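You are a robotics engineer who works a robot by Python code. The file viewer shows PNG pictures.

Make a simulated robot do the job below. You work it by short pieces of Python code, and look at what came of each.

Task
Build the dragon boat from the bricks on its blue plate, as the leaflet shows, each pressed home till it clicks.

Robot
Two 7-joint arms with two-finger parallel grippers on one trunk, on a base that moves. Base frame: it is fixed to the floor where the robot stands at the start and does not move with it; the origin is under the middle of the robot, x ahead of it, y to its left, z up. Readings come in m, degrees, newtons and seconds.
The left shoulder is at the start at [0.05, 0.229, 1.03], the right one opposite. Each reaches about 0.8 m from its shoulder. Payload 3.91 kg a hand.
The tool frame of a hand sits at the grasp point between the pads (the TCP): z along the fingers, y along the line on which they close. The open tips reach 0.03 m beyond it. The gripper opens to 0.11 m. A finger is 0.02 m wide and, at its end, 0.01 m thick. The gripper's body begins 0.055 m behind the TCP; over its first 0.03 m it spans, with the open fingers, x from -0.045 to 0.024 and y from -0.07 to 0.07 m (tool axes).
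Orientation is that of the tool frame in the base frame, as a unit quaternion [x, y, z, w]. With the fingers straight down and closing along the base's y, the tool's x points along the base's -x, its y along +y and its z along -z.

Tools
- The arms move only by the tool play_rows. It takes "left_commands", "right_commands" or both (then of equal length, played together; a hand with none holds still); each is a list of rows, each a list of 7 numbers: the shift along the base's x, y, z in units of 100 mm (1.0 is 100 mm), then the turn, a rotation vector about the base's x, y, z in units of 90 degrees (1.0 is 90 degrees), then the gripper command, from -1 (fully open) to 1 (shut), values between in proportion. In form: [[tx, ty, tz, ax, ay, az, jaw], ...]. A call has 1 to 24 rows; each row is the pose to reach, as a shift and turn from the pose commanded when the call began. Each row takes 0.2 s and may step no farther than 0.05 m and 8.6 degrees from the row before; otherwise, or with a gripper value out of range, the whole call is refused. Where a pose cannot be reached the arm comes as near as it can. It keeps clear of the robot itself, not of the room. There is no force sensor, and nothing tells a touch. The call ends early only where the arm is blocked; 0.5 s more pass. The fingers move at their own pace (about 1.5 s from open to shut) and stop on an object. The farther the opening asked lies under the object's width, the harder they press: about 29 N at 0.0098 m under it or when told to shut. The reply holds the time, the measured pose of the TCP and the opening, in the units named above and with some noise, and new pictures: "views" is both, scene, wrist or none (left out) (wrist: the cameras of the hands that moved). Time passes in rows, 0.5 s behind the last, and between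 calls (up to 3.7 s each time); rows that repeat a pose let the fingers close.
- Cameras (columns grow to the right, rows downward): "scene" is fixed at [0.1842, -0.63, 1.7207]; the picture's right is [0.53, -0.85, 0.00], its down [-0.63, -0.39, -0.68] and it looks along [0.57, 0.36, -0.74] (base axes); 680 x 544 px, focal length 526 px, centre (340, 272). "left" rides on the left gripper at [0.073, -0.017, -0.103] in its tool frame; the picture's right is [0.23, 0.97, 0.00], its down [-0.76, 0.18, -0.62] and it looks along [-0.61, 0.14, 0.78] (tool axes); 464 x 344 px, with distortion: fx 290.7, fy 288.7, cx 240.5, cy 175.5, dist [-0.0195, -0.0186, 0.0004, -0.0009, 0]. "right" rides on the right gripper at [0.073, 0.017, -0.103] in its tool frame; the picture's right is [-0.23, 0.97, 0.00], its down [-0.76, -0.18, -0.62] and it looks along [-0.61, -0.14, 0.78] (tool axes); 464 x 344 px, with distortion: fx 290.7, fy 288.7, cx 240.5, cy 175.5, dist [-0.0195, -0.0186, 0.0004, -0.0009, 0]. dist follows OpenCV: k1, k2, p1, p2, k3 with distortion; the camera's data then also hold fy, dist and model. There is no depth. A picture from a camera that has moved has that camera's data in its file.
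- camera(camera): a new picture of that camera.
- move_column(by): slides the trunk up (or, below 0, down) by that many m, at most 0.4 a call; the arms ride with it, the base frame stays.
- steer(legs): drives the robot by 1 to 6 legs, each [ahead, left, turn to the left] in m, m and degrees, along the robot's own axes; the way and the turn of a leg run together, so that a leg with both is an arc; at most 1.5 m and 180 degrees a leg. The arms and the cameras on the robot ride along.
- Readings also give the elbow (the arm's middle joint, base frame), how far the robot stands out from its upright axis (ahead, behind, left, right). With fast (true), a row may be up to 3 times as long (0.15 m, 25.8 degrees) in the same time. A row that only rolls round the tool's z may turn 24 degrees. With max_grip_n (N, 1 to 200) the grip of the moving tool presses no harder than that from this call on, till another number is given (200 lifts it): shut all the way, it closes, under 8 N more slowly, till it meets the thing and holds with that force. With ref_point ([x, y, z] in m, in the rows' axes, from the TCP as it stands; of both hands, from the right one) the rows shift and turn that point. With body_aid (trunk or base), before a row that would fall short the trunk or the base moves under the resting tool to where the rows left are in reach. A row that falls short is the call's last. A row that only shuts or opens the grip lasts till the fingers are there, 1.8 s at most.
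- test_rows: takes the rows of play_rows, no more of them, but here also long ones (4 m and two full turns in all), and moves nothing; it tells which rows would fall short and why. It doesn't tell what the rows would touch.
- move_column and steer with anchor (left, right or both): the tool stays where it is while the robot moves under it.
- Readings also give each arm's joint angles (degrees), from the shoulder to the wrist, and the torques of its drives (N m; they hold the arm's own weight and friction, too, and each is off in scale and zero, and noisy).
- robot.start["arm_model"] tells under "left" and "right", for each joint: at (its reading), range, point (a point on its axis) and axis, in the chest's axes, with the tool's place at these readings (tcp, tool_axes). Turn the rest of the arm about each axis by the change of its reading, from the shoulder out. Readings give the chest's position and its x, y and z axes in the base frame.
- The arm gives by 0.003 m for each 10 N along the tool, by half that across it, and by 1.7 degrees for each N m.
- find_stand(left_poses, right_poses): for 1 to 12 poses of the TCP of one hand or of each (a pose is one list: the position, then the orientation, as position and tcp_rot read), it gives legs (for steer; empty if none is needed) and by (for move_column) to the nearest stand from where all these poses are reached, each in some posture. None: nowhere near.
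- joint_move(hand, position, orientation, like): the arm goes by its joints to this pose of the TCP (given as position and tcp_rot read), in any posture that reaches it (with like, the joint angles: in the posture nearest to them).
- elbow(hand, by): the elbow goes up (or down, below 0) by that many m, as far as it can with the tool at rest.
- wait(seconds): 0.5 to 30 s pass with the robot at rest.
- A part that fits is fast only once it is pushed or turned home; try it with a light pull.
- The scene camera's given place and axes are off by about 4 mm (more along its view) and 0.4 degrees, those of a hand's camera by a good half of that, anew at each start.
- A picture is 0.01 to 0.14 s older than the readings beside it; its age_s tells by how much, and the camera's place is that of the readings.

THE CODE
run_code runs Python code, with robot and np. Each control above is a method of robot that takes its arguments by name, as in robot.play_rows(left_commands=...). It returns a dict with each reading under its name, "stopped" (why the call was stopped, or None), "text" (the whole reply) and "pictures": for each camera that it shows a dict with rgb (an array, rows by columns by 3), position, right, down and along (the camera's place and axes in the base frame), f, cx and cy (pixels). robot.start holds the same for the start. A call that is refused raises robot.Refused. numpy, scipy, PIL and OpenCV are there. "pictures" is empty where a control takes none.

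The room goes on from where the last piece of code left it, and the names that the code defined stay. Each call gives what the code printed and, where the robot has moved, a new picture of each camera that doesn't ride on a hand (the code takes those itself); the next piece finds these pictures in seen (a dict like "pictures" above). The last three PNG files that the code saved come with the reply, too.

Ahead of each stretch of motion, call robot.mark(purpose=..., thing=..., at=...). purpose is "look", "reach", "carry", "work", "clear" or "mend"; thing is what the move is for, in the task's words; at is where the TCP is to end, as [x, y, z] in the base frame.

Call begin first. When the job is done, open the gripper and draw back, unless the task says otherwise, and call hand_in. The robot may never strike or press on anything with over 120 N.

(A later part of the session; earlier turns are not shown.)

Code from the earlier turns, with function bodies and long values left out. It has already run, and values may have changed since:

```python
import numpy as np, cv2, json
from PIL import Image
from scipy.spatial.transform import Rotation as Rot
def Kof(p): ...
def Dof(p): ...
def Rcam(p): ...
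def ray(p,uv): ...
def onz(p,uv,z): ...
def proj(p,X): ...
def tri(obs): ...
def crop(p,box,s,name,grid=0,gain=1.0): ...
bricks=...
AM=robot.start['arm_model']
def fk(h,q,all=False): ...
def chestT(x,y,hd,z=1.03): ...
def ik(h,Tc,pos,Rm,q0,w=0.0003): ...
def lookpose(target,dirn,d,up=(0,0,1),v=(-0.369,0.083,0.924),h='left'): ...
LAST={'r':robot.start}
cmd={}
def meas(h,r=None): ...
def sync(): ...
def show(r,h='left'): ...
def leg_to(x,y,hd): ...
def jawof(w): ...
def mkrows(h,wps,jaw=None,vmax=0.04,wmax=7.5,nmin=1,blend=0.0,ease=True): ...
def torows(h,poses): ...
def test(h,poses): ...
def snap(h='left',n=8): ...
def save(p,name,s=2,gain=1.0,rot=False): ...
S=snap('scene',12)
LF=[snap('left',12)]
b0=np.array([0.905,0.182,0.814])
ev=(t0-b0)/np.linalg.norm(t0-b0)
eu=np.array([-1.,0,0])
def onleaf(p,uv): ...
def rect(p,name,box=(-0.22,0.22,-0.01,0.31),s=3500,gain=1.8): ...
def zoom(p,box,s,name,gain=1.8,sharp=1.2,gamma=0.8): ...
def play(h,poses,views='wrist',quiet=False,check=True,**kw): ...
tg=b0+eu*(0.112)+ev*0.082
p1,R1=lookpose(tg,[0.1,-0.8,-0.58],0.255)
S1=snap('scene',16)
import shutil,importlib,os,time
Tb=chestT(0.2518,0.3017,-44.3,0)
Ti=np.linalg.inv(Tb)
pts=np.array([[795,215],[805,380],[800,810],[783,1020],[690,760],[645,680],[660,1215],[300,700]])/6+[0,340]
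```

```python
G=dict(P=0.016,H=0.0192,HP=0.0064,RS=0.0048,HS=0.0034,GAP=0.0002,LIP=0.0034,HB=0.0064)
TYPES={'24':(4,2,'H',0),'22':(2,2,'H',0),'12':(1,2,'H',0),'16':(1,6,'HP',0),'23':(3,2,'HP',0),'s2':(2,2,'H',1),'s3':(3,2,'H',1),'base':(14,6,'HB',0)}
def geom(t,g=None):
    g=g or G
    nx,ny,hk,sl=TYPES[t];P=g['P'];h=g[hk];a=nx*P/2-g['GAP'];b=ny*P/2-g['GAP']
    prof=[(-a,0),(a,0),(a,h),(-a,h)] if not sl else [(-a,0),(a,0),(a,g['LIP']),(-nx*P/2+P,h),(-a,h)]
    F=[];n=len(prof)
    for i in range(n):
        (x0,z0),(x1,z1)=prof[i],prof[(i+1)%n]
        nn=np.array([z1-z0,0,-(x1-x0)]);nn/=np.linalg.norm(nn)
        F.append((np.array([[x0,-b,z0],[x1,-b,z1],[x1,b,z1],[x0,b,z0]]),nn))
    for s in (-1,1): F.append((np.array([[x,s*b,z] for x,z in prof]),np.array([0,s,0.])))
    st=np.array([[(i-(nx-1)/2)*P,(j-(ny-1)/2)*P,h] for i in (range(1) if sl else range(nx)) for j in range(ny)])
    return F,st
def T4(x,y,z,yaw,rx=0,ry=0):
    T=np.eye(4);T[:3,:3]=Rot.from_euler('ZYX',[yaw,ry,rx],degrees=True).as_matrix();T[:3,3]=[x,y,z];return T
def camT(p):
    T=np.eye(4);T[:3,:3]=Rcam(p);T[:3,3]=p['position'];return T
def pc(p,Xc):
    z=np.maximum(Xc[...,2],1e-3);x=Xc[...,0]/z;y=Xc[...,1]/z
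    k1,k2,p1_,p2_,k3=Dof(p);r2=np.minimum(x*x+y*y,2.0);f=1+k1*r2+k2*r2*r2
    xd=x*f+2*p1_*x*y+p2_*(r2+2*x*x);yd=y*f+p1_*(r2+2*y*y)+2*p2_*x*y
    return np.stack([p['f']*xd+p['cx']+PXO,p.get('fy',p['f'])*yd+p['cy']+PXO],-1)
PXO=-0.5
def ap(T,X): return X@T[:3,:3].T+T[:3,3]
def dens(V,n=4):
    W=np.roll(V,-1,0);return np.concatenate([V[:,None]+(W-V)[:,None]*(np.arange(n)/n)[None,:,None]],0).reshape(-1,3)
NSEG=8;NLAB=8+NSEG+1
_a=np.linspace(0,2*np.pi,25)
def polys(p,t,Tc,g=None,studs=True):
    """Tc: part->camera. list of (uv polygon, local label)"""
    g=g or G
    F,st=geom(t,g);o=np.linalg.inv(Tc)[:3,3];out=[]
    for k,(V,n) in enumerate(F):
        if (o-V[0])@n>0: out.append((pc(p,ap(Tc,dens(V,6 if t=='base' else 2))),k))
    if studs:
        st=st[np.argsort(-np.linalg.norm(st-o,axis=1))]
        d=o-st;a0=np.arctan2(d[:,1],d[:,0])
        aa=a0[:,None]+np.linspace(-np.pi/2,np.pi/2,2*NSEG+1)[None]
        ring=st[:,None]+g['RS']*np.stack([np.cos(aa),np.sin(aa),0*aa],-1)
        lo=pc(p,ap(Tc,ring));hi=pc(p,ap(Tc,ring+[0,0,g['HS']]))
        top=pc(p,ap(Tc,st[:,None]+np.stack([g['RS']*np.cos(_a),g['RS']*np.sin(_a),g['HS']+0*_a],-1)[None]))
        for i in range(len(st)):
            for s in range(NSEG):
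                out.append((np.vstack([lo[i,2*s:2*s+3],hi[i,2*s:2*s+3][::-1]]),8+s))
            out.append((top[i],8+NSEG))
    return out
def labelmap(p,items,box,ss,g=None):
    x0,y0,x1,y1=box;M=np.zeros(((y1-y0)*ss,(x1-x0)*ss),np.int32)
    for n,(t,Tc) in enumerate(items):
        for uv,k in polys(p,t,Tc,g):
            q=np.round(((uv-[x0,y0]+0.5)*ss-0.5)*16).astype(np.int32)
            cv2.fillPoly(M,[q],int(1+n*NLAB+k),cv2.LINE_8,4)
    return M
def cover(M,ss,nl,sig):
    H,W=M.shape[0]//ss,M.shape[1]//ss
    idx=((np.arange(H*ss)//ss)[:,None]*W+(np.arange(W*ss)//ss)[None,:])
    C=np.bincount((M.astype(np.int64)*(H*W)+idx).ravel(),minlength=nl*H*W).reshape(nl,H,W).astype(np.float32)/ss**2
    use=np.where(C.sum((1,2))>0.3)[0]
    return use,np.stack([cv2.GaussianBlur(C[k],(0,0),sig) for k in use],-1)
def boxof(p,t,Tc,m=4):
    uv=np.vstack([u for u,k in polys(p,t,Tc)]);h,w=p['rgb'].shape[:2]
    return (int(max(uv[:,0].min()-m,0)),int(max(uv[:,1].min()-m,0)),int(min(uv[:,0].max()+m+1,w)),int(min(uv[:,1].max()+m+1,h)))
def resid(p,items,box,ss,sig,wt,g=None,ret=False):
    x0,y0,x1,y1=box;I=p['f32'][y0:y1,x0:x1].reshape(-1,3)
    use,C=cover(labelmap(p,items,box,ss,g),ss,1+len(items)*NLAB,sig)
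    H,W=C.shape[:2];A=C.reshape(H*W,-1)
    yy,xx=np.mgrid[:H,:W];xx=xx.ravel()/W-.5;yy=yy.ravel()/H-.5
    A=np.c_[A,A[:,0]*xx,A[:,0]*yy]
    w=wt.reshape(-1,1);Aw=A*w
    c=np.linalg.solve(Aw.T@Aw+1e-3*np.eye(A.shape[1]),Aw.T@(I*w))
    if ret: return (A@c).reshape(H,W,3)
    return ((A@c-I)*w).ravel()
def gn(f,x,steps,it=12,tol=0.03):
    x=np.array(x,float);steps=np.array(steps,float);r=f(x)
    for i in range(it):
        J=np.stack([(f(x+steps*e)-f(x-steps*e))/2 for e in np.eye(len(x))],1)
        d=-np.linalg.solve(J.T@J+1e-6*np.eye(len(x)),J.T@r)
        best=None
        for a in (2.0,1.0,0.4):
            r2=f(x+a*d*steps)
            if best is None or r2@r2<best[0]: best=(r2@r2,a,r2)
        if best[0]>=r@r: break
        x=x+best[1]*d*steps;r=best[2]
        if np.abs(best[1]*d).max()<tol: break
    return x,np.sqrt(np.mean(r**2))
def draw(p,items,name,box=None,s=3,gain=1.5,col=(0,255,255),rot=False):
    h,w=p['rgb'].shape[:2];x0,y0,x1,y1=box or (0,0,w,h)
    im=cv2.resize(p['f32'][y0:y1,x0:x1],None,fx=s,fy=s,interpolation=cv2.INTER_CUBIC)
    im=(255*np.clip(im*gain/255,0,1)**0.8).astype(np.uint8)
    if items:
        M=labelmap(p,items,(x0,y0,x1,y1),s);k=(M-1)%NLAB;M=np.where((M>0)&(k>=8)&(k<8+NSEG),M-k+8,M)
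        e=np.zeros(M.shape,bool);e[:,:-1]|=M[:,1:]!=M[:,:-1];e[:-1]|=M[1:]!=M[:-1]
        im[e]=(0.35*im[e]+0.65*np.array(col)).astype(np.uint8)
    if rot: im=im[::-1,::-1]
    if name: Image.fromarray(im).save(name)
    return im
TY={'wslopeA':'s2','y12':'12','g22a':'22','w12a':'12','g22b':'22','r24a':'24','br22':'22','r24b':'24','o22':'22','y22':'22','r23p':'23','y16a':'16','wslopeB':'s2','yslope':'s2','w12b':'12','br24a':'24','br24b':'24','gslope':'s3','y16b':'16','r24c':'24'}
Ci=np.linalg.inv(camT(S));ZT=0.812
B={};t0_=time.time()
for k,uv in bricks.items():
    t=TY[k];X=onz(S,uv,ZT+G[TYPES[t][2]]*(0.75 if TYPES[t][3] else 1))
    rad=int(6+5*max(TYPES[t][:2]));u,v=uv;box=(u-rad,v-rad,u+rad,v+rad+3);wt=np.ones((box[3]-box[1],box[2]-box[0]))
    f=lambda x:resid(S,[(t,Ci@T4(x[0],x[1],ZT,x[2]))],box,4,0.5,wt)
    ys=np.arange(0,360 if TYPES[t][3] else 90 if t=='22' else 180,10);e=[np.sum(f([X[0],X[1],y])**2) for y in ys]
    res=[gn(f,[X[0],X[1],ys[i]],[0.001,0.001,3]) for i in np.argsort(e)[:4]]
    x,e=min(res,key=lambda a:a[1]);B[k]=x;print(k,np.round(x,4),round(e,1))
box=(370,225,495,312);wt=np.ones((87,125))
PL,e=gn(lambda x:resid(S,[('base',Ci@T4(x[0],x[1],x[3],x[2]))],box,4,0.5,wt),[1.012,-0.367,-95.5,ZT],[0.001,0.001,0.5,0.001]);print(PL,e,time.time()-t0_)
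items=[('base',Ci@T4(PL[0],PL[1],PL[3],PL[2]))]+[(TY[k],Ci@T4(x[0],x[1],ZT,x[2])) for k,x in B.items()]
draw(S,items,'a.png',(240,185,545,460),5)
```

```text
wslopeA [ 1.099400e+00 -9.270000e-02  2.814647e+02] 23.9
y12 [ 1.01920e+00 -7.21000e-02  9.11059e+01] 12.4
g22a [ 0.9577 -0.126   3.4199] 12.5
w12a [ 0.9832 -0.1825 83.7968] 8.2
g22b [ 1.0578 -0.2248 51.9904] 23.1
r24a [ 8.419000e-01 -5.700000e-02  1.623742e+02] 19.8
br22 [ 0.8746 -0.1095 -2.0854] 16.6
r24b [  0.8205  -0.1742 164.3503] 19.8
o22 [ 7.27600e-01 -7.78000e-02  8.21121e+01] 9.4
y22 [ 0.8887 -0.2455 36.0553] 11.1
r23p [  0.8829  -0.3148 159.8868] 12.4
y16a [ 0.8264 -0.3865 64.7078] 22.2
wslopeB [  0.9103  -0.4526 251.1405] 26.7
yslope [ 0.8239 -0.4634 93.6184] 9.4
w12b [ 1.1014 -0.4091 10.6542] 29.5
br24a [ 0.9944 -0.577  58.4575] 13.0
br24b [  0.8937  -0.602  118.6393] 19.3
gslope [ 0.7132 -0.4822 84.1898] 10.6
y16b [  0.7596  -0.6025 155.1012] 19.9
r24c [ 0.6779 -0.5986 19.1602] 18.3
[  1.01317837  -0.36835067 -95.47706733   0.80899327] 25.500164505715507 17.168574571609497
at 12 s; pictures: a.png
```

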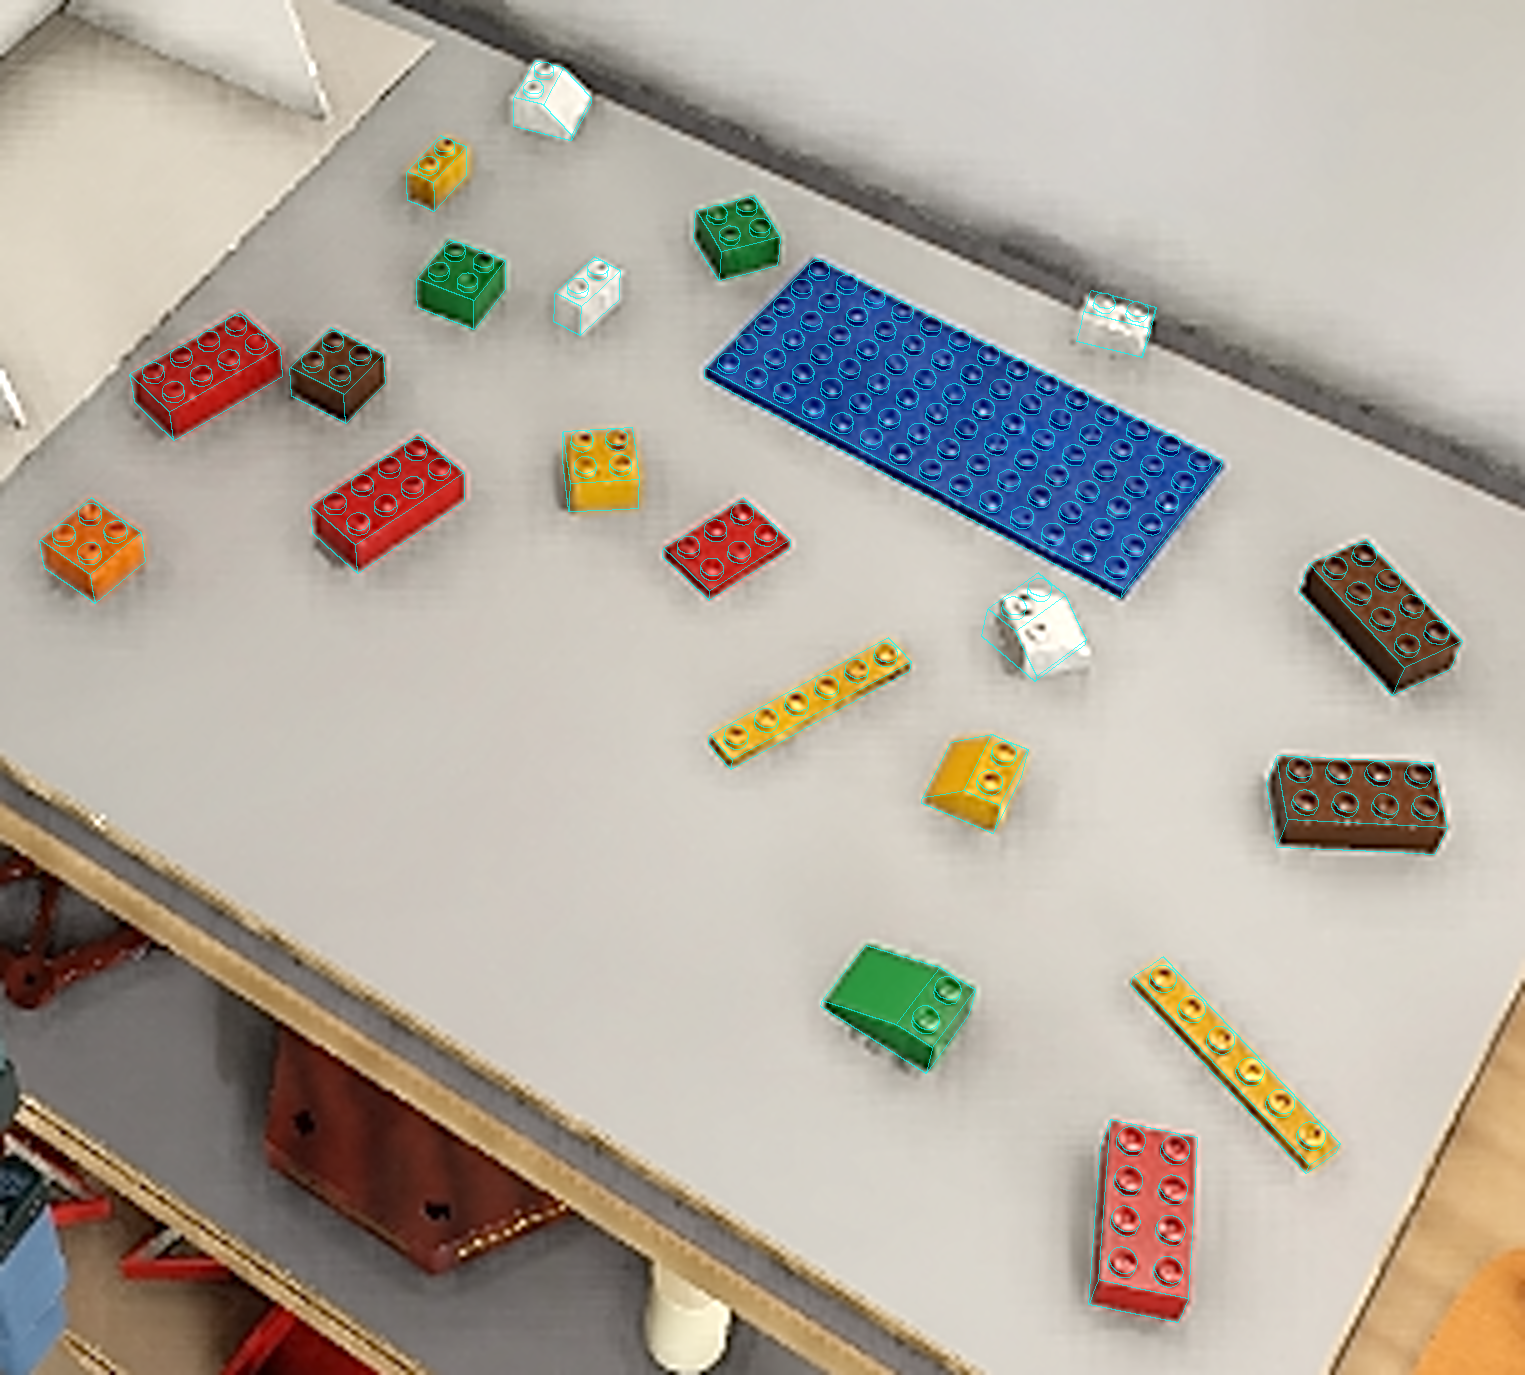

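```python
k='wslopeB';box=(432,296,465,326);wt=np.ones((30,33))
res=[gn(lambda x:resid(S,[('s2',Ci@T4(x[0],x[1],ZT,x[2]))],box,4,0.5,wt),[0.908+dx,-0.457,y],[0.001,0.001,3]) for y in (-70,-55,-40,-25) for dx in (0,-0.004)]
print([(np.round(x,3).tolist(),round(e,1)) for x,e in res]);B[k]=min(res,key=lambda a:a[1])[0]
zoom(S,(120,190,200,290),10,'a.png',gain=2.2,sharp=0)
p=LF[0];Tt=np.eye(4);Tt[:3,:3]=p['R'];Tt[:3,3]=p['tcp'];TC0=np.linalg.inv(Tt)@camT(p);print(np.round(TC0,4))
def toolray(uv,TC=None):
    TC=TC0 if TC is None else TC
    n=cv2.undistortPoints(np.array([[uv]],float)-PXO,Kof(p),Dof(p)).ravel();return TC[:3,3],TC[:3,:3]@np.r_[n,1]
for uv in [(12,178),(455,248)]:
    o,d=toolray(uv);print(o+d*(-0.055-o[2])/d[2], o+d*(0.02-o[0])/d[0])
for uv in [(127,83),(127,118),(349,132),(332,160),(112,81),(356,132)]:
    o,d=toolray(uv);print(uv,o+d*(0.03-o[2])/d[2], o+d*(np.sign(d[1])*0.055-o[1])/d[1])
zoom(LF[1],(0,60,464,344),3,'b.png',gain=1.5,sharp=0.5)
```

```text
[([0.908, -0.457, -72.114], np.float64(28.2)), ([0.906, -0.457, -71.802], np.float64(28.1)), ([0.91, -0.457, -46.485], np.float64(25.2)), ([0.91, -0.457, -46.264], np.float64(25.4)), ([0.91, -0.457, -45.902], np.float64(25.4)), ([0.91, -0.457, -46.234], np.float64(25.4)), ([0.91, -0.457, -46.442], np.float64(25.4)), ([0.91, -0.456, -44.926], np.float64(25.4))]
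[[ 0.2274 -0.7607 -0.6079  0.072 ]
 [ 0.9738  0.1799  0.1392 -0.0166]
 [ 0.0035 -0.6237  0.7817 -0.1035]
 [ 0.      0.      0.      1.    ]]
[ 0.02189311 -0.05660266 -0.055     ] [ 0.02       -0.05811396 -0.05316621]
[ 0.02277177  0.05518369 -0.055     ] [ 0.02        0.0592254  -0.05226717]
(127, 83) [ 0.01030139 -0.05733312  0.03      ] [ 0.0138355  -0.055       0.02235106]
(127, 118) [-0.00863019 -0.0574218   0.03      ] [-0.00384658 -0.055       0.0220776 ]
(349, 132) [0.0097725  0.05641287 0.03      ] [0.01097667 0.055      0.02741594]
(332, 160) [-0.00924889  0.05529013  0.03      ] [-0.00892099  0.055       0.02946108]
(112, 81) [ 0.00972963 -0.06425822  0.03      ] [ 0.02182681 -0.055       0.00405824]
(356, 132) [0.01063905 0.06002204 0.03      ] [0.01466086 0.055      0.02124763]
at 12 s; pictures: a.png, b.png
```

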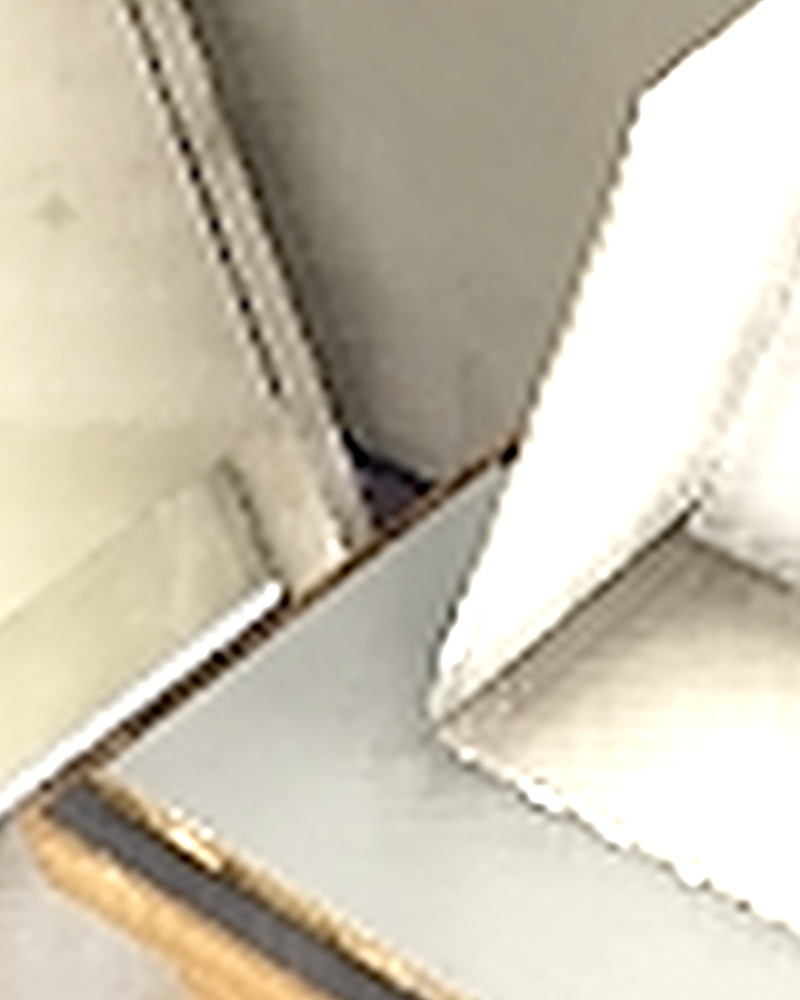

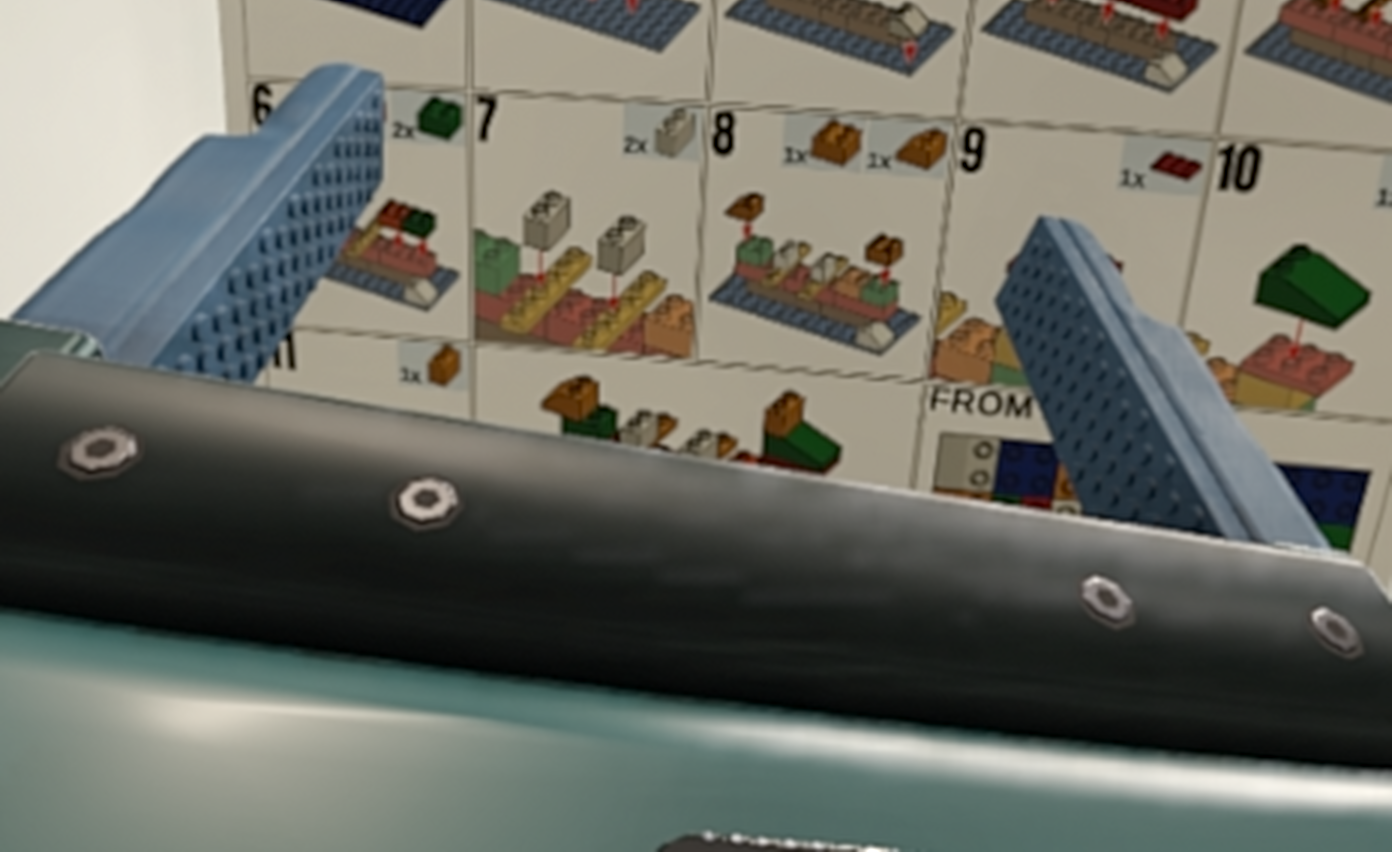

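```python
RD=Rot.from_quat([0,1,0,0]).as_matrix()
def Rh(psi,tilt=0,lean=0): return Rot.from_euler('z',psi,degrees=True).as_matrix()@RD@Rot.from_euler('yx',[tilt,lean],degrees=True).as_matrix()
mL=AM['left'];AX=np.array(mL['axis']);AX=AX/np.linalg.norm(AX,axis=1,keepdims=True);PT=np.array(mL['point']);QA=np.array(mL['at']);RG=np.array(mL['range'])
RT=Rot.from_matrix(np.array(mL['tool_axes']).T).as_matrix();TP=np.array(mL['tcp'])
def fkj(q):
    Rm=np.eye(3);t=np.zeros(3);P=[];A=[]
    for i in range(7):
        P.append(Rm@PT[i]+t);A.append(Rm@AX[i])
        Ri=cv2.Rodrigues(AX[i]*np.radians(q[i]-QA[i]))[0]
        t=Rm@(PT[i]-Ri@PT[i])+t;Rm=Rm@Ri
    p=Rm@TP+t;P=np.array(P);A=np.array(A)
    return p,Rm@RT,np.vstack([np.cross(A,p-P).T,A.T]),P
def ikq(Tc,pos,Rm,q0,center=0.0,it=60):
    pos=Tc[:3,:3].T@(pos-Tc[:3,3]);Rm=Tc[:3,:3].T@Rm;q=np.array(q0,float);Wt=np.r_[1,1,1,.25,.25,.25]
    for i in range(it):
        p,R_,J,P=fkj(q);e=np.r_[pos-p,cv2.Rodrigues(Rm@R_.T)[0].ravel()]*Wt;J=J*Wt[:,None]
        Jp=J.T@np.linalg.inv(J@J.T+1e-4*np.eye(6));dq=np.degrees(Jp@e)
        if center and i<it-10:
            g=3e3/(q-RG[:,0]+5)**2-3e3/(RG[:,1]-q+5)**2; dq+=(np.eye(7)-np.linalg.pinv(J)@J)@np.clip(g*center,-5,5)
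        elif np.linalg.norm(e)<1e-5: break
        dq*=min(1,12/np.abs(dq).max());q=np.clip(q+dq,RG[:,0],RG[:,1])
    return q,np.linalg.norm(e),ap(Tc,P[3]),min((q-RG[:,0]).min(),(RG[:,1]-q).min())
def wrap(a): return (a+180)%360-180
for base in [(0.33,-0.27,-85),(0.33,-0.30,-75)]:
    Tc=chestT(*base);print(base,'shoulder',ap(Tc,np.array([0.05,0.229,0])))
    for k,x in list(B.items())+[('c0',[1.055,-0.275,-95.5]),('c13',[0.97,-0.46,-95.5]),('mid',[1.013,-0.368,-95.5])]:
        s=''
        for psi in [wrap(x[2]),wrap(x[2]+180)]:
            az=np.degrees(np.arctan2(x[1]+0.33,x[0]-0.55))
            q,e,el,mg=ikq(Tc,np.array([x[0],x[1],0.848]),Rh(psi),[0,125,-10,70,180-180,-60,0] if False else [5,125,-30,70,160,-60,np.clip(wrap(psi-az),-160,160)],1.0)
            s+=f' | psi {psi:5.0f} e {e*1e3:4.1f} mg {mg:3.0f} q {np.round(q).astype(int).tolist()} el {np.round(el,2).tolist()}'
        print(k.ljust(8),s)
```

```text
i     3 e 31.2 mg   0 q [44, 147, -107, 98, 134, -52, 13] el [0.73, -0.11, 1.21] | psi  -177 e  0.2 mg   0 q [25, 145, -112, 98, 164, -42, 172] el [0.75, -0.17, 1.25]
w12a      | psi    84 e  0.0 mg   1 q [49, 146, -98, 96, 125, -58, 107] el [0.74, -0.1, 1.19] | psi   -96 e  0.0 mg   1 q [52, 146, -98, 96, 121, -60, -72] el [0.73, -0.09, 1.18]
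g22b      | psi    52 e  0.0 mg  16 q [54, 131, -92, 77, 121, -68, 76] el [0.79, -0.12, 1.14] | psi  -128 e  0.0 mg  15 q [57, 132, -92, 77, 118, -70, -103] el [0.79, -0.12, 1.13]
r24a      | psi   162 e 80.4 mg   0 q [26, 147, -129, 114, 164, -34, 131] el [0.73, -0.16, 1.25] | psi   -18 e 80.4 mg   0 q [26, 147, -129, 114, 164, -34, -49] el [0.73, -0.16, 1.25]
br22      | psi    -2 e 72.3 mg   0 q [26, 147, -118, 115, 158, -35, -15] el [0.73, -0.16, 1.25] | psi   178 e 57.0 mg   0 q [22, 147, -119, 114, 164, -34, 158] el [0.74, -0.18, 1.26]
r24b      | psi   164 e 97.5 mg   0 q [14, 147, -113, 133, 164, -25, 150] el [0.74, -0.21, 1.27] | psi   -16 e 111.8 mg   0 q [19, 147, -112, 133, 154, -27, -19] el [0.74, -0.2, 1.26]
o22       | psi    82 e 146.1 mg   0 q [19, 147, -141, 133, 164, -27, 34] el [0.73, -0.19, 1.26] | psi   -98 e 145.9 mg   0 q [19, 147, -141, 133, 164, -27, -146] el [0.73, -0.19, 1.26]
y22       | psi    36 e 50.0 mg   0 q [36, 147, -93, 122, 125, -44, 73] el [0.73, -0.14, 1.23] | psi  -144 e 51.3 mg   0 q [41, 147, -93, 122, 121, -47, -104] el [0.73, -0.12, 1.22]
r23p      | psi   160 e 40.4 mg   0 q [3, 147, -81, 124, 164, -28, 172] el [0.75, -0.28, 1.28] | psi   -20 e  0.0 mg   1 q [42, 146, -82, 124, 114, -53, 37] el [0.74, -0.12, 1.21]
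y16a      | psi    65 e  0.0 mg   5 q [31, 142, -67, 133, 113, -48, 142] el [0.76, -0.17, 1.23] | psi  -115 e  0.0 mg   9 q [44, 138, -70, 133, 106, -58, -34] el [0.77, -0.13, 1.19]
wslopeB   | psi   -46 e  0.0 mg  26 q [40, 121, -61, 110, 108, -67, 30] el [0.83, -0.19, 1.15] | psi   134 e  0.4 mg   0 q [-11, 145, -54, 110, 163, -36, 172] el [0.76, -0.34, 1.27]
yslope    | psi    94 e  0.0 mg   1 q [5, 142, -47, 127, 129, -39, 171] el [0.77, -0.27, 1.26] | psi   -86 e  0.0 mg  17 q [40, 123, -57, 127, 104, -66, 8] el [0.82, -0.19, 1.15]
w12b      | psi    11 e  0.0 mg  38 q [33, 107, -60, 59, 116, -77, 49] el [0.86, -0.24, 1.1] | psi  -169 e  0.0 mg  37 q [37, 107, -61, 59, 113, -78, -130] el [0.86, -0.24, 1.09]
br24a     | psi    58 e  0.0 mg  38 q [-15, 104, -3, 73, 109, -77, 126] el [0.87, -0.31, 1.1] | psi  -122 e  0.0 mg  36 q [-15, 103, -1, 73, 107, -79, -53] el [0.87, -0.31, 1.09]
br24b     | psi   119 e  3.5 mg   0 q [-30, 146, -29, 93, 164, -45, 172] el [0.76, -0.42, 1.24] | psi   -61 e  0.0 mg  39 q [-12, 105, -1, 93, 105, -76, 27] el [0.86, -0.31, 1.11]
gslope    | psi    84 e 50.6 mg   0 q [-7, 147, -29, 142, 136, -25, 172] el [0.74, -0.33, 1.28] | psi   -96 e  0.0 mg   2 q [27, 116, -36, 142, 99, -68, 26] el [0.84, -0.23, 1.15]
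y16b      | psi   155 e  0.0 mg  29 q [-20, 111, 10, 115, 103, -72, -91] el [0.86, -0.33, 1.13] | psi   -25 e  0.0 mg  29 q [-20, 111, 9, 115, 104, -71, 88] el [0.85, -0.33, 1.13]
r24c      | psi    19 e  0.0 mg  20 q [-29, 121, 19, 124, 106, -64, 148] el [0.83, -0.37, 1.16] | psi  -161 e  0.0 mg  20 q [-31, 118, 22, 124, 104, -67, -31] el [0.84, -0.37, 1.15]
c0        | psi   -96 e  0.0 mg  19 q [54, 128, -87, 80, 118, -69, -63] el [0.81, -0.14, 1.13] | psi    84 e  0.0 mg  19 q [50, 128, -87, 80, 121, -67, 116] el [0.81, -0.14, 1.14]
c13       | psi   -96 e  0.0 mg  30 q [37, 117, -60, 96, 111, -69, -29] el [0.84, -0.21, 1.14] | psi    84 e  0.0 mg  24 q [25, 121, -56, 96, 118, -63, 148] el [0.83, -0.23, 1.17]
mid       | psi   -96 e  0.0 mg  23 q [47, 124, -76, 91, 114, -68, -45] el [0.82, -0.16, 1.14] | psi    84 e  0.0 mg  22 q [41, 125, -74, 91, 118, -65, 133] el [0.82, -0.17, 1.16]
(0.33, -0.3, -75) shoulder [ 0.56413797 -0.28902673  1.03      ]
wslopeA   | psi   -79 e  0.0 mg  28 q [64, 119, -94, 50, 117, -79, -76] el [0.8, -0.1, 1.09] | psi   101 e  0.0 mg  28 q [62, 119, -94, 50, 119, -78, 103] el [0.8, -0.1, 1.09]
y12       | psi    91 e  0.0 mg  11 q [57, 136, -98, 76, 123, -67, 97] el [0.74, -0.06, 1.14] | psi   -89 e  0.0 mg  10 q [59, 137, -98, 76, 120, -69, -82] el [0.74, -0.05, 1.14]
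g22a      | psi     3 e  0.0 mg   2 q [50, 145, -95, 99, 122, -59, 22] el [0.7, -0.06, 1.18] | psi  -177 e  5.7 mg   0 q [16, 141, -99, 99, 164, -42, 172] el [0.75, -0.17, 1.25]
w12a      | psi    84 e  0.0 mg   9 q [47, 138, -88, 97, 121, -60, 110] el [0.74, -0.08, 1.18] | psi   -96 e  0.0 mg   9 q [51, 138, -88, 97, 118, -63, -68] el [0.74, -0.07, 1.17]
g22b      | psi    52 e  0.0 mg  24 q [49, 123, -81, 78, 118, -70, 79] el [0.8, -0.11, 1.13] | psi  -128 e  0.0 mg  24 q [51, 123, -81, 78, 116, -71, -100] el [0.8, -0.11, 1.13]
r24a      | psi   162 e 55.6 mg   0 q [22, 147, -118, 115, 164, -33, 135] el [0.72, -0.14, 1.26] | psi   -18 e 72.9 mg   0 q [26, 147, -116, 116, 156, -35, -37] el [0.71, -0.13, 1.25]
br22      | psi    -2 e 62.6 mg   0 q [30, 147, -105, 116, 141, -39, 1] el [0.71, -0.11, 1.24] | psi   178 e 33.5 mg   0 q [17, 147, -107, 116, 164, -33, 161] el [0.72, -0.17, 1.27]
r24b      | psi   164 e 84.2 mg   0 q [10, 147, -100, 134, 164, -25, 154] el [0.73, -0.2, 1.27] | psi   -16 e 100.3 mg   0 q [23, 147, -99, 134, 137, -31, -1] el [0.72, -0.14, 1.26]
o22       | psi    82 e 134.7 mg   0 q [16, 147, -130, 136, 164, -25, 37] el [0.72, -0.16, 1.27] | psi   -98 e 134.6 mg   0 q [16, 147, -130, 136, 164, -25, -143] el [0.72, -0.16, 1.27]
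y22       | psi    36 e  0.0 mg   1 q [42, 146, -83, 123, 116, -52, 82] el [0.71, -0.08, 1.22] | psi  -144 e  0.0 mg   2 q [46, 145, -83, 123, 112, -56, -96] el [0.71, -0.07, 1.2]
r23p      | psi   160 e 44.4 mg   0 q [-4, 147, -68, 125, 164, -28, 172] el [0.75, -0.27, 1.28] | psi   -20 e  0.0 mg  10 q [44, 137, -73, 124, 109, -59, 42] el [0.75, -0.09, 1.19]
y16a      | psi    65 e  0.0 mg  11 q [30, 132, -55, 133, 108, -55, 147] el [0.77, -0.14, 1.2] | psi  -115 e  0.0 mg  11 q [43, 127, -61, 133, 103, -65, -30] el [0.79, -0.12, 1.16]
wslopeB   | psi   -46 e  0.0 mg  34 q [25, 113, -42, 110, 106, -70, 32] el [0.84, -0.18, 1.13] | psi   134 e  9.9 mg   0 q [-19, 147, -41, 110, 164, -36, 172] el [0.76, -0.34, 1.26]
yslope    | psi    94 e  0.7 mg   0 q [-5, 141, -31, 126, 129, -39, 172] el [0.77, -0.27, 1.26] | psi   -86 e  0.0 mg  18 q [25, 114, -38, 126, 102, -69, 10] el [0.83, -0.18, 1.14]
w12b      | psi    11 e  0.0 mg  33 q [1, 99, -17, 59, 106, -82, 52] el [0.87, -0.23, 1.08] | psi  -169 e  0.0 mg  32 q [4, 98, -17, 59, 103, -83, -128] el [0.87, -0.22, 1.07]
br24a     | psi    58 e  0.0 mg  25 q [-41, 117, 16, 72, 119, -71, 124] el [0.86, -0.32, 1.12] | psi  -122 e  0.0 mg  24 q [-42, 116, 18, 72, 118, -72, -56] el [0.86, -0.32, 1.12]
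br24b     | psi   119 e 20.4 mg   0 q [-36, 147, -16, 92, 163, -46, 172] el [0.78, -0.41, 1.23] | psi   -61 e  0.0 mg  28 q [-38, 117, 19, 91, 112, -69, 24] el [0.85, -0.32, 1.14]
gslope    | psi    84 e 53.5 mg   0 q [-13, 147, -16, 141, 137, -26, 172] el [0.75, -0.32, 1.28] | psi   -96 e  0.0 mg   4 q [0, 109, -6, 140, 98, -72, 27] el [0.85, -0.23, 1.13]
y16b      | psi   155 e  0.0 mg  25 q [-38, 122, 27, 113, 108, -66, -93] el [0.85, -0.34, 1.15] | psi   -25 e  0.0 mg  25 q [-38, 122, 26, 113, 108, -66, 87] el [0.84, -0.34, 1.15]
r24c      | psi    19 e  0.0 mg  16 q [-40, 131, 31, 122, 109, -60, 146] el [0.82, -0.38, 1.18] | psi  -161 e  0.0 mg  18 q [-43, 129, 35, 122, 107, -64, -33] el [0.83, -0.37, 1.17]
c0        | psi   -96 e  0.0 mg  27 q [45, 120, -74, 81, 115, -71, -61] el [0.81, -0.13, 1.13] | psi    84 e  0.0 mg  27 q [42, 120, -73, 81, 118, -69, 118] el [0.81, -0.13, 1.14]
c13       | psi   -96 e  0.0 mg  38 q [20, 109, -37, 95, 107, -73, -27] el [0.85, -0.2, 1.12] | psi    84 e  0.0 mg  22 q [8, 115, -33, 95, 115, -66, 150] el [0.84, -0.22, 1.15]
mid       | psi   -96 e  0.0 mg  31 q [36, 116, -60, 91, 112, -70, -43] el [0.82, -0.15, 1.13] | psi    84 e  0.0 mg  29 q [30, 118, -58, 91, 115, -67, 135] el [0.82, -0.16, 1.15]
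at 12 s; pictures: none, as the robot has not moved
```

```python
_,R0_,J0,P0_=fkj(np.zeros(7));print(np.round(J0[3:].T,2).tolist())
A0=np.round(J0[3:].T)
SH=np.array([0.05,0.229,0]);LU=np.hypot(.31,.02);LW=np.hypot(.30,.02);SW=np.radians(np.arange(-180,180,5.))
def Rv(a,t): return Rot.from_rotvec(np.outer(np.atleast_1d(t),a)).as_matrix()
def allik(Tc,pos,Rm):
    """returns q[branchS,branchW,swivel,7], elbow[swivel]"""
    pos=Tc[:3,:3].T@(pos-Tc[:3,3]);Rm=Tc[:3,:3].T@Rm
    w=pos-0.19*Rm[:,2]-SH;d=np.linalg.norm(w)
    if d>LU+LW-1e-4 or d<0.15: return None,None
    q4=np.pi-np.arccos((LU**2+LW**2-d*d)/(2*LU*LW))+np.arctan(.02/.31)+np.arctan(.02/.30)
    e0=np.array([.02,0,-.31]);R4=Rv(A0[3],q4)[0];w0=e0+R4@np.array([-.02,0,-.30])
    def fr(a,b):
        a=a/np.linalg.norm(a);b=b-a*(a@b);b=b/np.linalg.norm(b);return np.stack([a,b,np.cross(a,b)],1)
    Rs=Rv(w/d,SW)@fr(w,np.array([0,0,1.]))@fr(w0,e0).T
    Rw=np.transpose(Rs@R4,(0,2,1))@Rm@R0_.T
    s=Rot.from_matrix(Rs).as_euler('YXZ',degrees=True);v=Rot.from_matrix(Rw).as_euler('ZYZ',degrees=True)
    out=np.zeros((2,2,len(SW),7))
    for a in (0,1):
        ss=s if a==0 else np.c_[s[:,0]+180,180-s[:,1],s[:,2]+180]
        for b in (0,1):
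            vv=v if b==0 else np.c_[v[:,0]+180,-v[:,1],v[:,2]+180]
            out[a,b]=wrap(np.c_[ss*[A0[0,1],A0[1,0],A0[2,2]],np.full(len(SW),np.degrees(q4)),vv*[A0[4,2],A0[5,1],A0[6,2]]])
    return out,ap(Tc,SH+Rs@e0)
Tc=chestT(0.33,-0.3,-75);Q,E=allik(Tc,np.array([1.0,-0.37,0.85]),Rh(-95))
for a in (0,1):
    for b in (0,1):
        p_,R_,_,_=fkj(Q[a,b,30]);print(np.round(Q[a,b,30]),np.round(ap(Tc,p_),4),np.round(np.abs(Tc[:3,:3]@R_-Rh(-95)).max(),4))
```

```text
[[0.0, -1.0, 0.0], [1.0, 0.0, 0.0], [-0.0, 0.0, 1.0], [-0.0, -1.0, 0.0], [-0.0, 0.0, 1.0], [-0.0, -1.0, 0.0], [-0.0, 0.0, 1.0]]
[-177.   50.  127.   95.  140.  -51.  -56.] [ 1.     -0.3699  0.85  ] 0.0002
[-177.   50.  127.   95.  -40.   51.  124.] [ 1.0002 -0.37    0.8501] 0.0003
[  3. 130. -53.  95. 140. -51. -56.] [ 1.     -0.37    0.8499] 0.0001
[  3. 130. -53.  95. -40.  51. 124.] [ 1.0002 -0.3701  0.85  ] 0.0001
at 12 s; pictures: none, as the robot has not moved
```

```python
def margins(Tc,pos,Rm):
    Q,E=allik(Tc,np.array(pos,float),Rm)
    if Q is None: return np.full((2,2,len(SW)),-99.),None,None
    mg=np.minimum(Q-RG[:,0],RG[:,1]-Q);mg[...,3]*=1.5
    mg=mg.min(-1)
    bad=(E[:,2]<0.95)|((E[:,0]>0.60)&(E[:,1]>-0.09)&(E[:,2]<1.17))
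    mg[:,:,bad]=-50
    return mg,Q,E
PSI=-95.5
targets={k:(x[0],x[1],0.848,[wrap(x[2]+a) for a in ((0,90,180,270) if TY[k]=='22' else (0,180))]) for k,x in B.items()}
targets.update({'c0':(1.055,-0.275,0.85,[PSI]),'c13':(0.97,-0.46,0.85,[PSI]),'head':(1.005,-0.45,0.97,[PSI]),'tail':(1.02,-0.27,0.95,[PSI]),'low':(1.005,-0.43,0.85,[PSI])})
res=[]
for hd in (-90,-80,-70,-60):
  for ys in (-0.35,-0.30,-0.25,-0.2):
    for z in (1.03,1.10,1.17):
        c,s=np.cos(np.radians(hd)),np.sin(np.radians(hd))
        ext=max(0.23*c-0.17*s,-0.20*s+0.1*c);bx=0.595-0.05-ext;by=ys-(0.05*s+0.229*c)
        Tc=chestT(bx,by,hd,z);M={}
        for k,(x,y,zz,ps_) in targets.items():
            M[k]=np.max([margins(Tc,[x,y,zz],Rh(a))[0].max(-1) for a in ps_],0)
        for a in (0,1):
            for b in (0,1):
                v=np.array([m[a,b] for m in M.values()])
                res.append((np.minimum(v,10).clip(-20).sum(),hd,round(bx,3),round(by,3),z,a,b,{k:int(m[a,b]) for k,m in M.items() if m[a,b]<10}))
res.sort(key=lambda r:-r[0])
for r_ in res[:25]: print(r_)
```

```text
(np.float64(250.0), -90, np.float64(0.345), np.float64(-0.25), 1.17, 0, 0, {})
(np.float64(250.0), -90, np.float64(0.345), np.float64(-0.25), 1.17, 0, 1, {})
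(np.float64(250.0), -90, np.float64(0.345), np.float64(-0.25), 1.17, 1, 0, {})
(np.float64(250.0), -90, np.float64(0.345), np.float64(-0.25), 1.17, 1, 1, {})
(np.float64(250.0), -90, np.float64(0.345), np.float64(-0.2), 1.17, 0, 0, {})
(np.float64(250.0), -90, np.float64(0.345), np.float64(-0.2), 1.17, 0, 1, {})
(np.float64(250.0), -80, np.float64(0.331), np.float64(-0.291), 1.17, 0, 0, {})
(np.float64(250.0), -80, np.float64(0.331), np.float64(-0.291), 1.17, 0, 1, {})
(np.float64(250.0), -80, np.float64(0.331), np.float64(-0.241), 1.17, 0, 0, {})
(np.float64(250.0), -80, np.float64(0.331), np.float64(-0.241), 1.17, 0, 1, {})
(np.float64(250.0), -70, np.float64(0.307), np.float64(-0.331), 1.1, 0, 0, {})
(np.float64(250.0), -70, np.float64(0.307), np.float64(-0.331), 1.1, 0, 1, {})
(np.float64(250.0), -70, np.float64(0.307), np.float64(-0.281), 1.1, 0, 0, {})
(np.float64(250.0), -70, np.float64(0.307), np.float64(-0.281), 1.1, 0, 1, {})
(np.float64(250.0), -70, np.float64(0.307), np.float64(-0.281), 1.17, 0, 0, {})
(np.float64(250.0), -70, np.float64(0.307), np.float64(-0.281), 1.17, 0, 1, {})
(np.float64(248.83883314076934), -70, np.float64(0.307), np.float64(-0.281), 1.03, 0, 0, {'o22': 8})
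(np.float64(248.83883314076934), -70, np.float64(0.307), np.float64(-0.281), 1.03, 0, 1, {'o22': 8})
(np.float64(247.80090024179896), -70, np.float64(0.307), np.float64(-0.331), 1.03, 0, 0, {'gslope': 7})
(np.float64(247.80090024179896), -70, np.float64(0.307), np.float64(-0.331), 1.03, 0, 1, {'gslope': 7})
(np.float64(247.63360887797265), -70, np.float64(0.307), np.float64(-0.331), 1.1, 1, 0, {'r24b': 7, 'br24a': 9})
(np.float64(247.63360887797265), -70, np.float64(0.307), np.float64(-0.331), 1.1, 1, 1, {'r24b': 7, 'br24a': 9})
(np.float64(245.5375362067166), -80, np.float64(0.331), np.float64(-0.241), 1.1, 0, 0, {'o22': 5})
(np.float64(245.5375362067166), -80, np.float64(0.331), np.float64(-0.241), 1.1, 0, 1, {'o22': 5})
(np.float64(245.12663396257312), -80, np.float64(0.331), np.float64(-0.291), 1.17, 1, 0, {'br24a': 6, 'r24c': 8})
at 12 s; pictures: none, as the robot has not moved
```

```python
def chart(Tc,keys=None):
    print(' '*14+''.join('%-12d'%a for a in range(-180,180,60)))
    for a in (0,1):
        print('branch',a)
        for k,(x,y,zz,ps_) in targets.items():
            if keys and k not in keys: continue
            ms=[margins(Tc,[x,y,zz],Rh(q_)) for q_ in ps_];mg=np.max([m[0][a,1] for m in ms],0)
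            Q,E=ms[0][1:];i=np.argmax(mg)
            print(k.ljust(13),''.join('#' if m>15 else '+' if m>3 else '.' for m in mg),'' if Q is None else (np.round(Q[a,1,i]).astype(int).tolist(),np.round(E[i],2).tolist()))
chart(chestT(0.33,-0.26,-80,1.17))
```

```text
-180        -120        -60         0           60          120         
branch 0
wslopeA       ....+++######+++..........................+######++++++++#########+++... ([125, 83, 107, 45, 46, 60, 66], [0.87, -0.23, 1.18])
y12           ....++++..................................++###################++++++... ([124, 74, 99, 73, 65, 54, -147], [0.87, -0.27, 1.21])
g22a          .........................................+###################+++........ ([120, 61, 104, 96, 76, 49, 113], [0.86, -0.33, 1.23])
w12a          .......................................+#####################+++........ ([126, 57, 108, 93, 66, 42, -153], [0.85, -0.35, 1.25])
g22b          ....++++++#####......................+#########################++++++... ([72, 47, 112, 73, 99, 78, -172], [0.83, -0.41, 1.1])
r24a          ..........+++++.............................+#############+++++......... ([120, 69, 97, 112, 93, 54, -119], [0.87, -0.3, 1.21])
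br22          ..........+++++...........................+#################+++......... ([119, 61, 103, 112, 91, 50, 86], [0.86, -0.34, 1.23])
r24b          ...........++++.........................++##################++.......... ([141, 54, 100, 128, 100, 32, -121], [0.84, -0.33, 1.3])
o22           ..............................................+######++++++............. ([146, 72, 76, 132, 108, 50, 129], [0.87, -0.26, 1.24])
y22           .....................................++#####################+++......... ([134, 47, 114, 117, 81, 28, 144], [0.82, -0.38, 1.3])
r23p          ..........+........................++#######################+++......... ([78, 12, 112, 118, 110, 79, -74], [0.7, -0.54, 1.1])
y16a          ...........++##................++++++++++++++##########+++++++.......... ([98, 3, 123, 125, 104, 58, -165], [0.65, -0.57, 1.2])
wslopeB       .........++++######+..................+++++++###############++++........ ([-36, 66, 30, 102, -111, 86, -147], [0.84, -0.17, 1.06])
yslope        ..........+++######+.....................+++++####+++++++++++++......... ([-36, 65, 24, 118, -114, 87, 9], [0.83, -0.16, 1.06])
w12b          ....+++##################+...............++++#####################+++... ([48, 87, -76, 50, -73, 67, -130], [0.87, -0.25, 1.15])
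br24a         ....+++++################+................++++##################+++++... ([74, 73, -94, 61, -85, 70, -54], [0.87, -0.32, 1.14])
br24b         .......++++#############+..................+++################++++...... ([81, 73, -103, 82, -90, 68, 28], [0.87, -0.32, 1.15])
gslope        ...........++#########.................................................. ([-14, 65, -4, 131, -120, 92, 22], [0.84, -0.21, 1.04])
y16b          ..........+++##########++...................++++........................ ([77, 70, -99, 104, -100, 71, 91], [0.87, -0.34, 1.14])
r24c          ..........+++##########++............................................... ([81, 63, -105, 112, -103, 71, -28], [0.85, -0.38, 1.14])
c0            .....++++++#####++.................++#########################++++++.... ([74, 40, 109, 75, 99, 78, 46], [0.81, -0.44, 1.1])
c13           ........++++########+.................++++++#################++++....... ([85, 12, 109, 88, 95, 72, 63], [0.7, -0.55, 1.14])
head          ............+++##..............+++++++####################+++........... ([106, 18, 105, 85, 72, 72, 66], [0.73, -0.52, 1.25])
tail          ...........++........................++###################++++.......... ([113, 38, 100, 91, 71, 66, 41], [0.81, -0.45, 1.26])
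low           .......++++#########+................++++++###################++++...... ([81, 19, 107, 82, 97, 75, 61], [0.73, -0.53, 1.12])
branch 1
wslopeA       ....+++#########.......######++++++++#######+........................... ([-23, 97, -96, 45, 35, 57, 70], [0.87, -0.22, 1.19])
y12           .......................+++####################+......................... ([-24, 106, -100, 73, 49, 47, -141], [0.87, -0.24, 1.23])
g22a          ......................+++++++################++......................... ([-28, 117, -90, 96, 56, 35, 122], [0.86, -0.28, 1.28])
w12a          .......................+####################++.......................... ([-4, 119, -91, 93, 11, 26, -116], [0.84, -0.23, 1.3])
g22b          .....+++++++###........###################++............................ ([21, 110, -91, 73, -30, 41, -115], [0.85, -0.19, 1.25])
r24a          ................................++++++##########+....................... ([-27, 112, -106, 112, 85, 42, -119], [0.86, -0.26, 1.26])
br22          .............................+++++############++........................ ([-36, 118, -91, 112, 82, 37, 88], [0.86, -0.29, 1.27])
r24b          ............................++++++##.########++......................... ([-24, 125, -88, 128, 99, 23, -124], [0.84, -0.29, 1.32])
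o22           ......................................++++++#####....................... ([0, 114, -129, 132, 107, 37, 123], [0.85, -0.21, 1.28])
y22           ......................+++#################++++.......................... ([14, 125, -90, 117, -63, 16, -91], [0.82, -0.19, 1.32])
r23p          ......................################+++++............................. ([36, 119, -89, 118, -88, 37, 58], [0.83, -0.14, 1.28])
y16a          ...........++++...#################+++.................................. ([90, 114, -118, 125, -107, 67, -20], [0.83, -0.11, 1.16])
wslopeB       ...................++##############+++.................................. ([45, 98, -75, 102, -90, 59, -142], [0.87, -0.2, 1.19])
yslope        ....................+############+++.................................... ([58, 97, -87, 118, -101, 62, 17], [0.87, -0.2, 1.18])
w12b          ...........................++++++++..................................... ([-57, 105, -2, 50, -36, 55, -140], [0.87, -0.29, 1.2])
br24a         ........................................................................ ([-66, 128, 1, 61, -27, 47, -72], [0.84, -0.41, 1.23])
br24b         ...........................++++++++..................................... ([-58, 133, 1, 82, -41, 38, 11], [0.82, -0.42, 1.26])
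gslope        ......................++######+++....................................... ([-46, 111, 7, 131, -107, 50, 41], [0.86, -0.31, 1.24])
y16b          ..........................++++++........................................ ([-56, 136, 11, 104, -69, 36, 87], [0.81, -0.43, 1.28])
r24c          ...........................++........................................... ([-60, 140, 20, 112, -82, 37, -27], [0.79, -0.45, 1.27])
c0            ......+++++##############################+++............................ ([32, 109, -89, 75, -50, 46, 115], [0.85, -0.18, 1.24])
c13           ....................+###############++++................................ ([-34, 118, -26, 88, -44, 36, 140], [0.85, -0.31, 1.27])
head          ............+++##################+++++.................................. ([-1, 117, -37, 85, -55, 60, 141], [0.84, -0.24, 1.3])
tail          ...........++......##################+++++++++++........................ ([70, 124, -90, 91, -79, 73, 130], [0.8, -0.08, 1.22])
low           ...................++#################++++.............................. ([-26, 112, -32, 82, -47, 41, 135], [0.86, -0.28, 1.26])
at 12 s; pictures: none, as the robot has not moved
```

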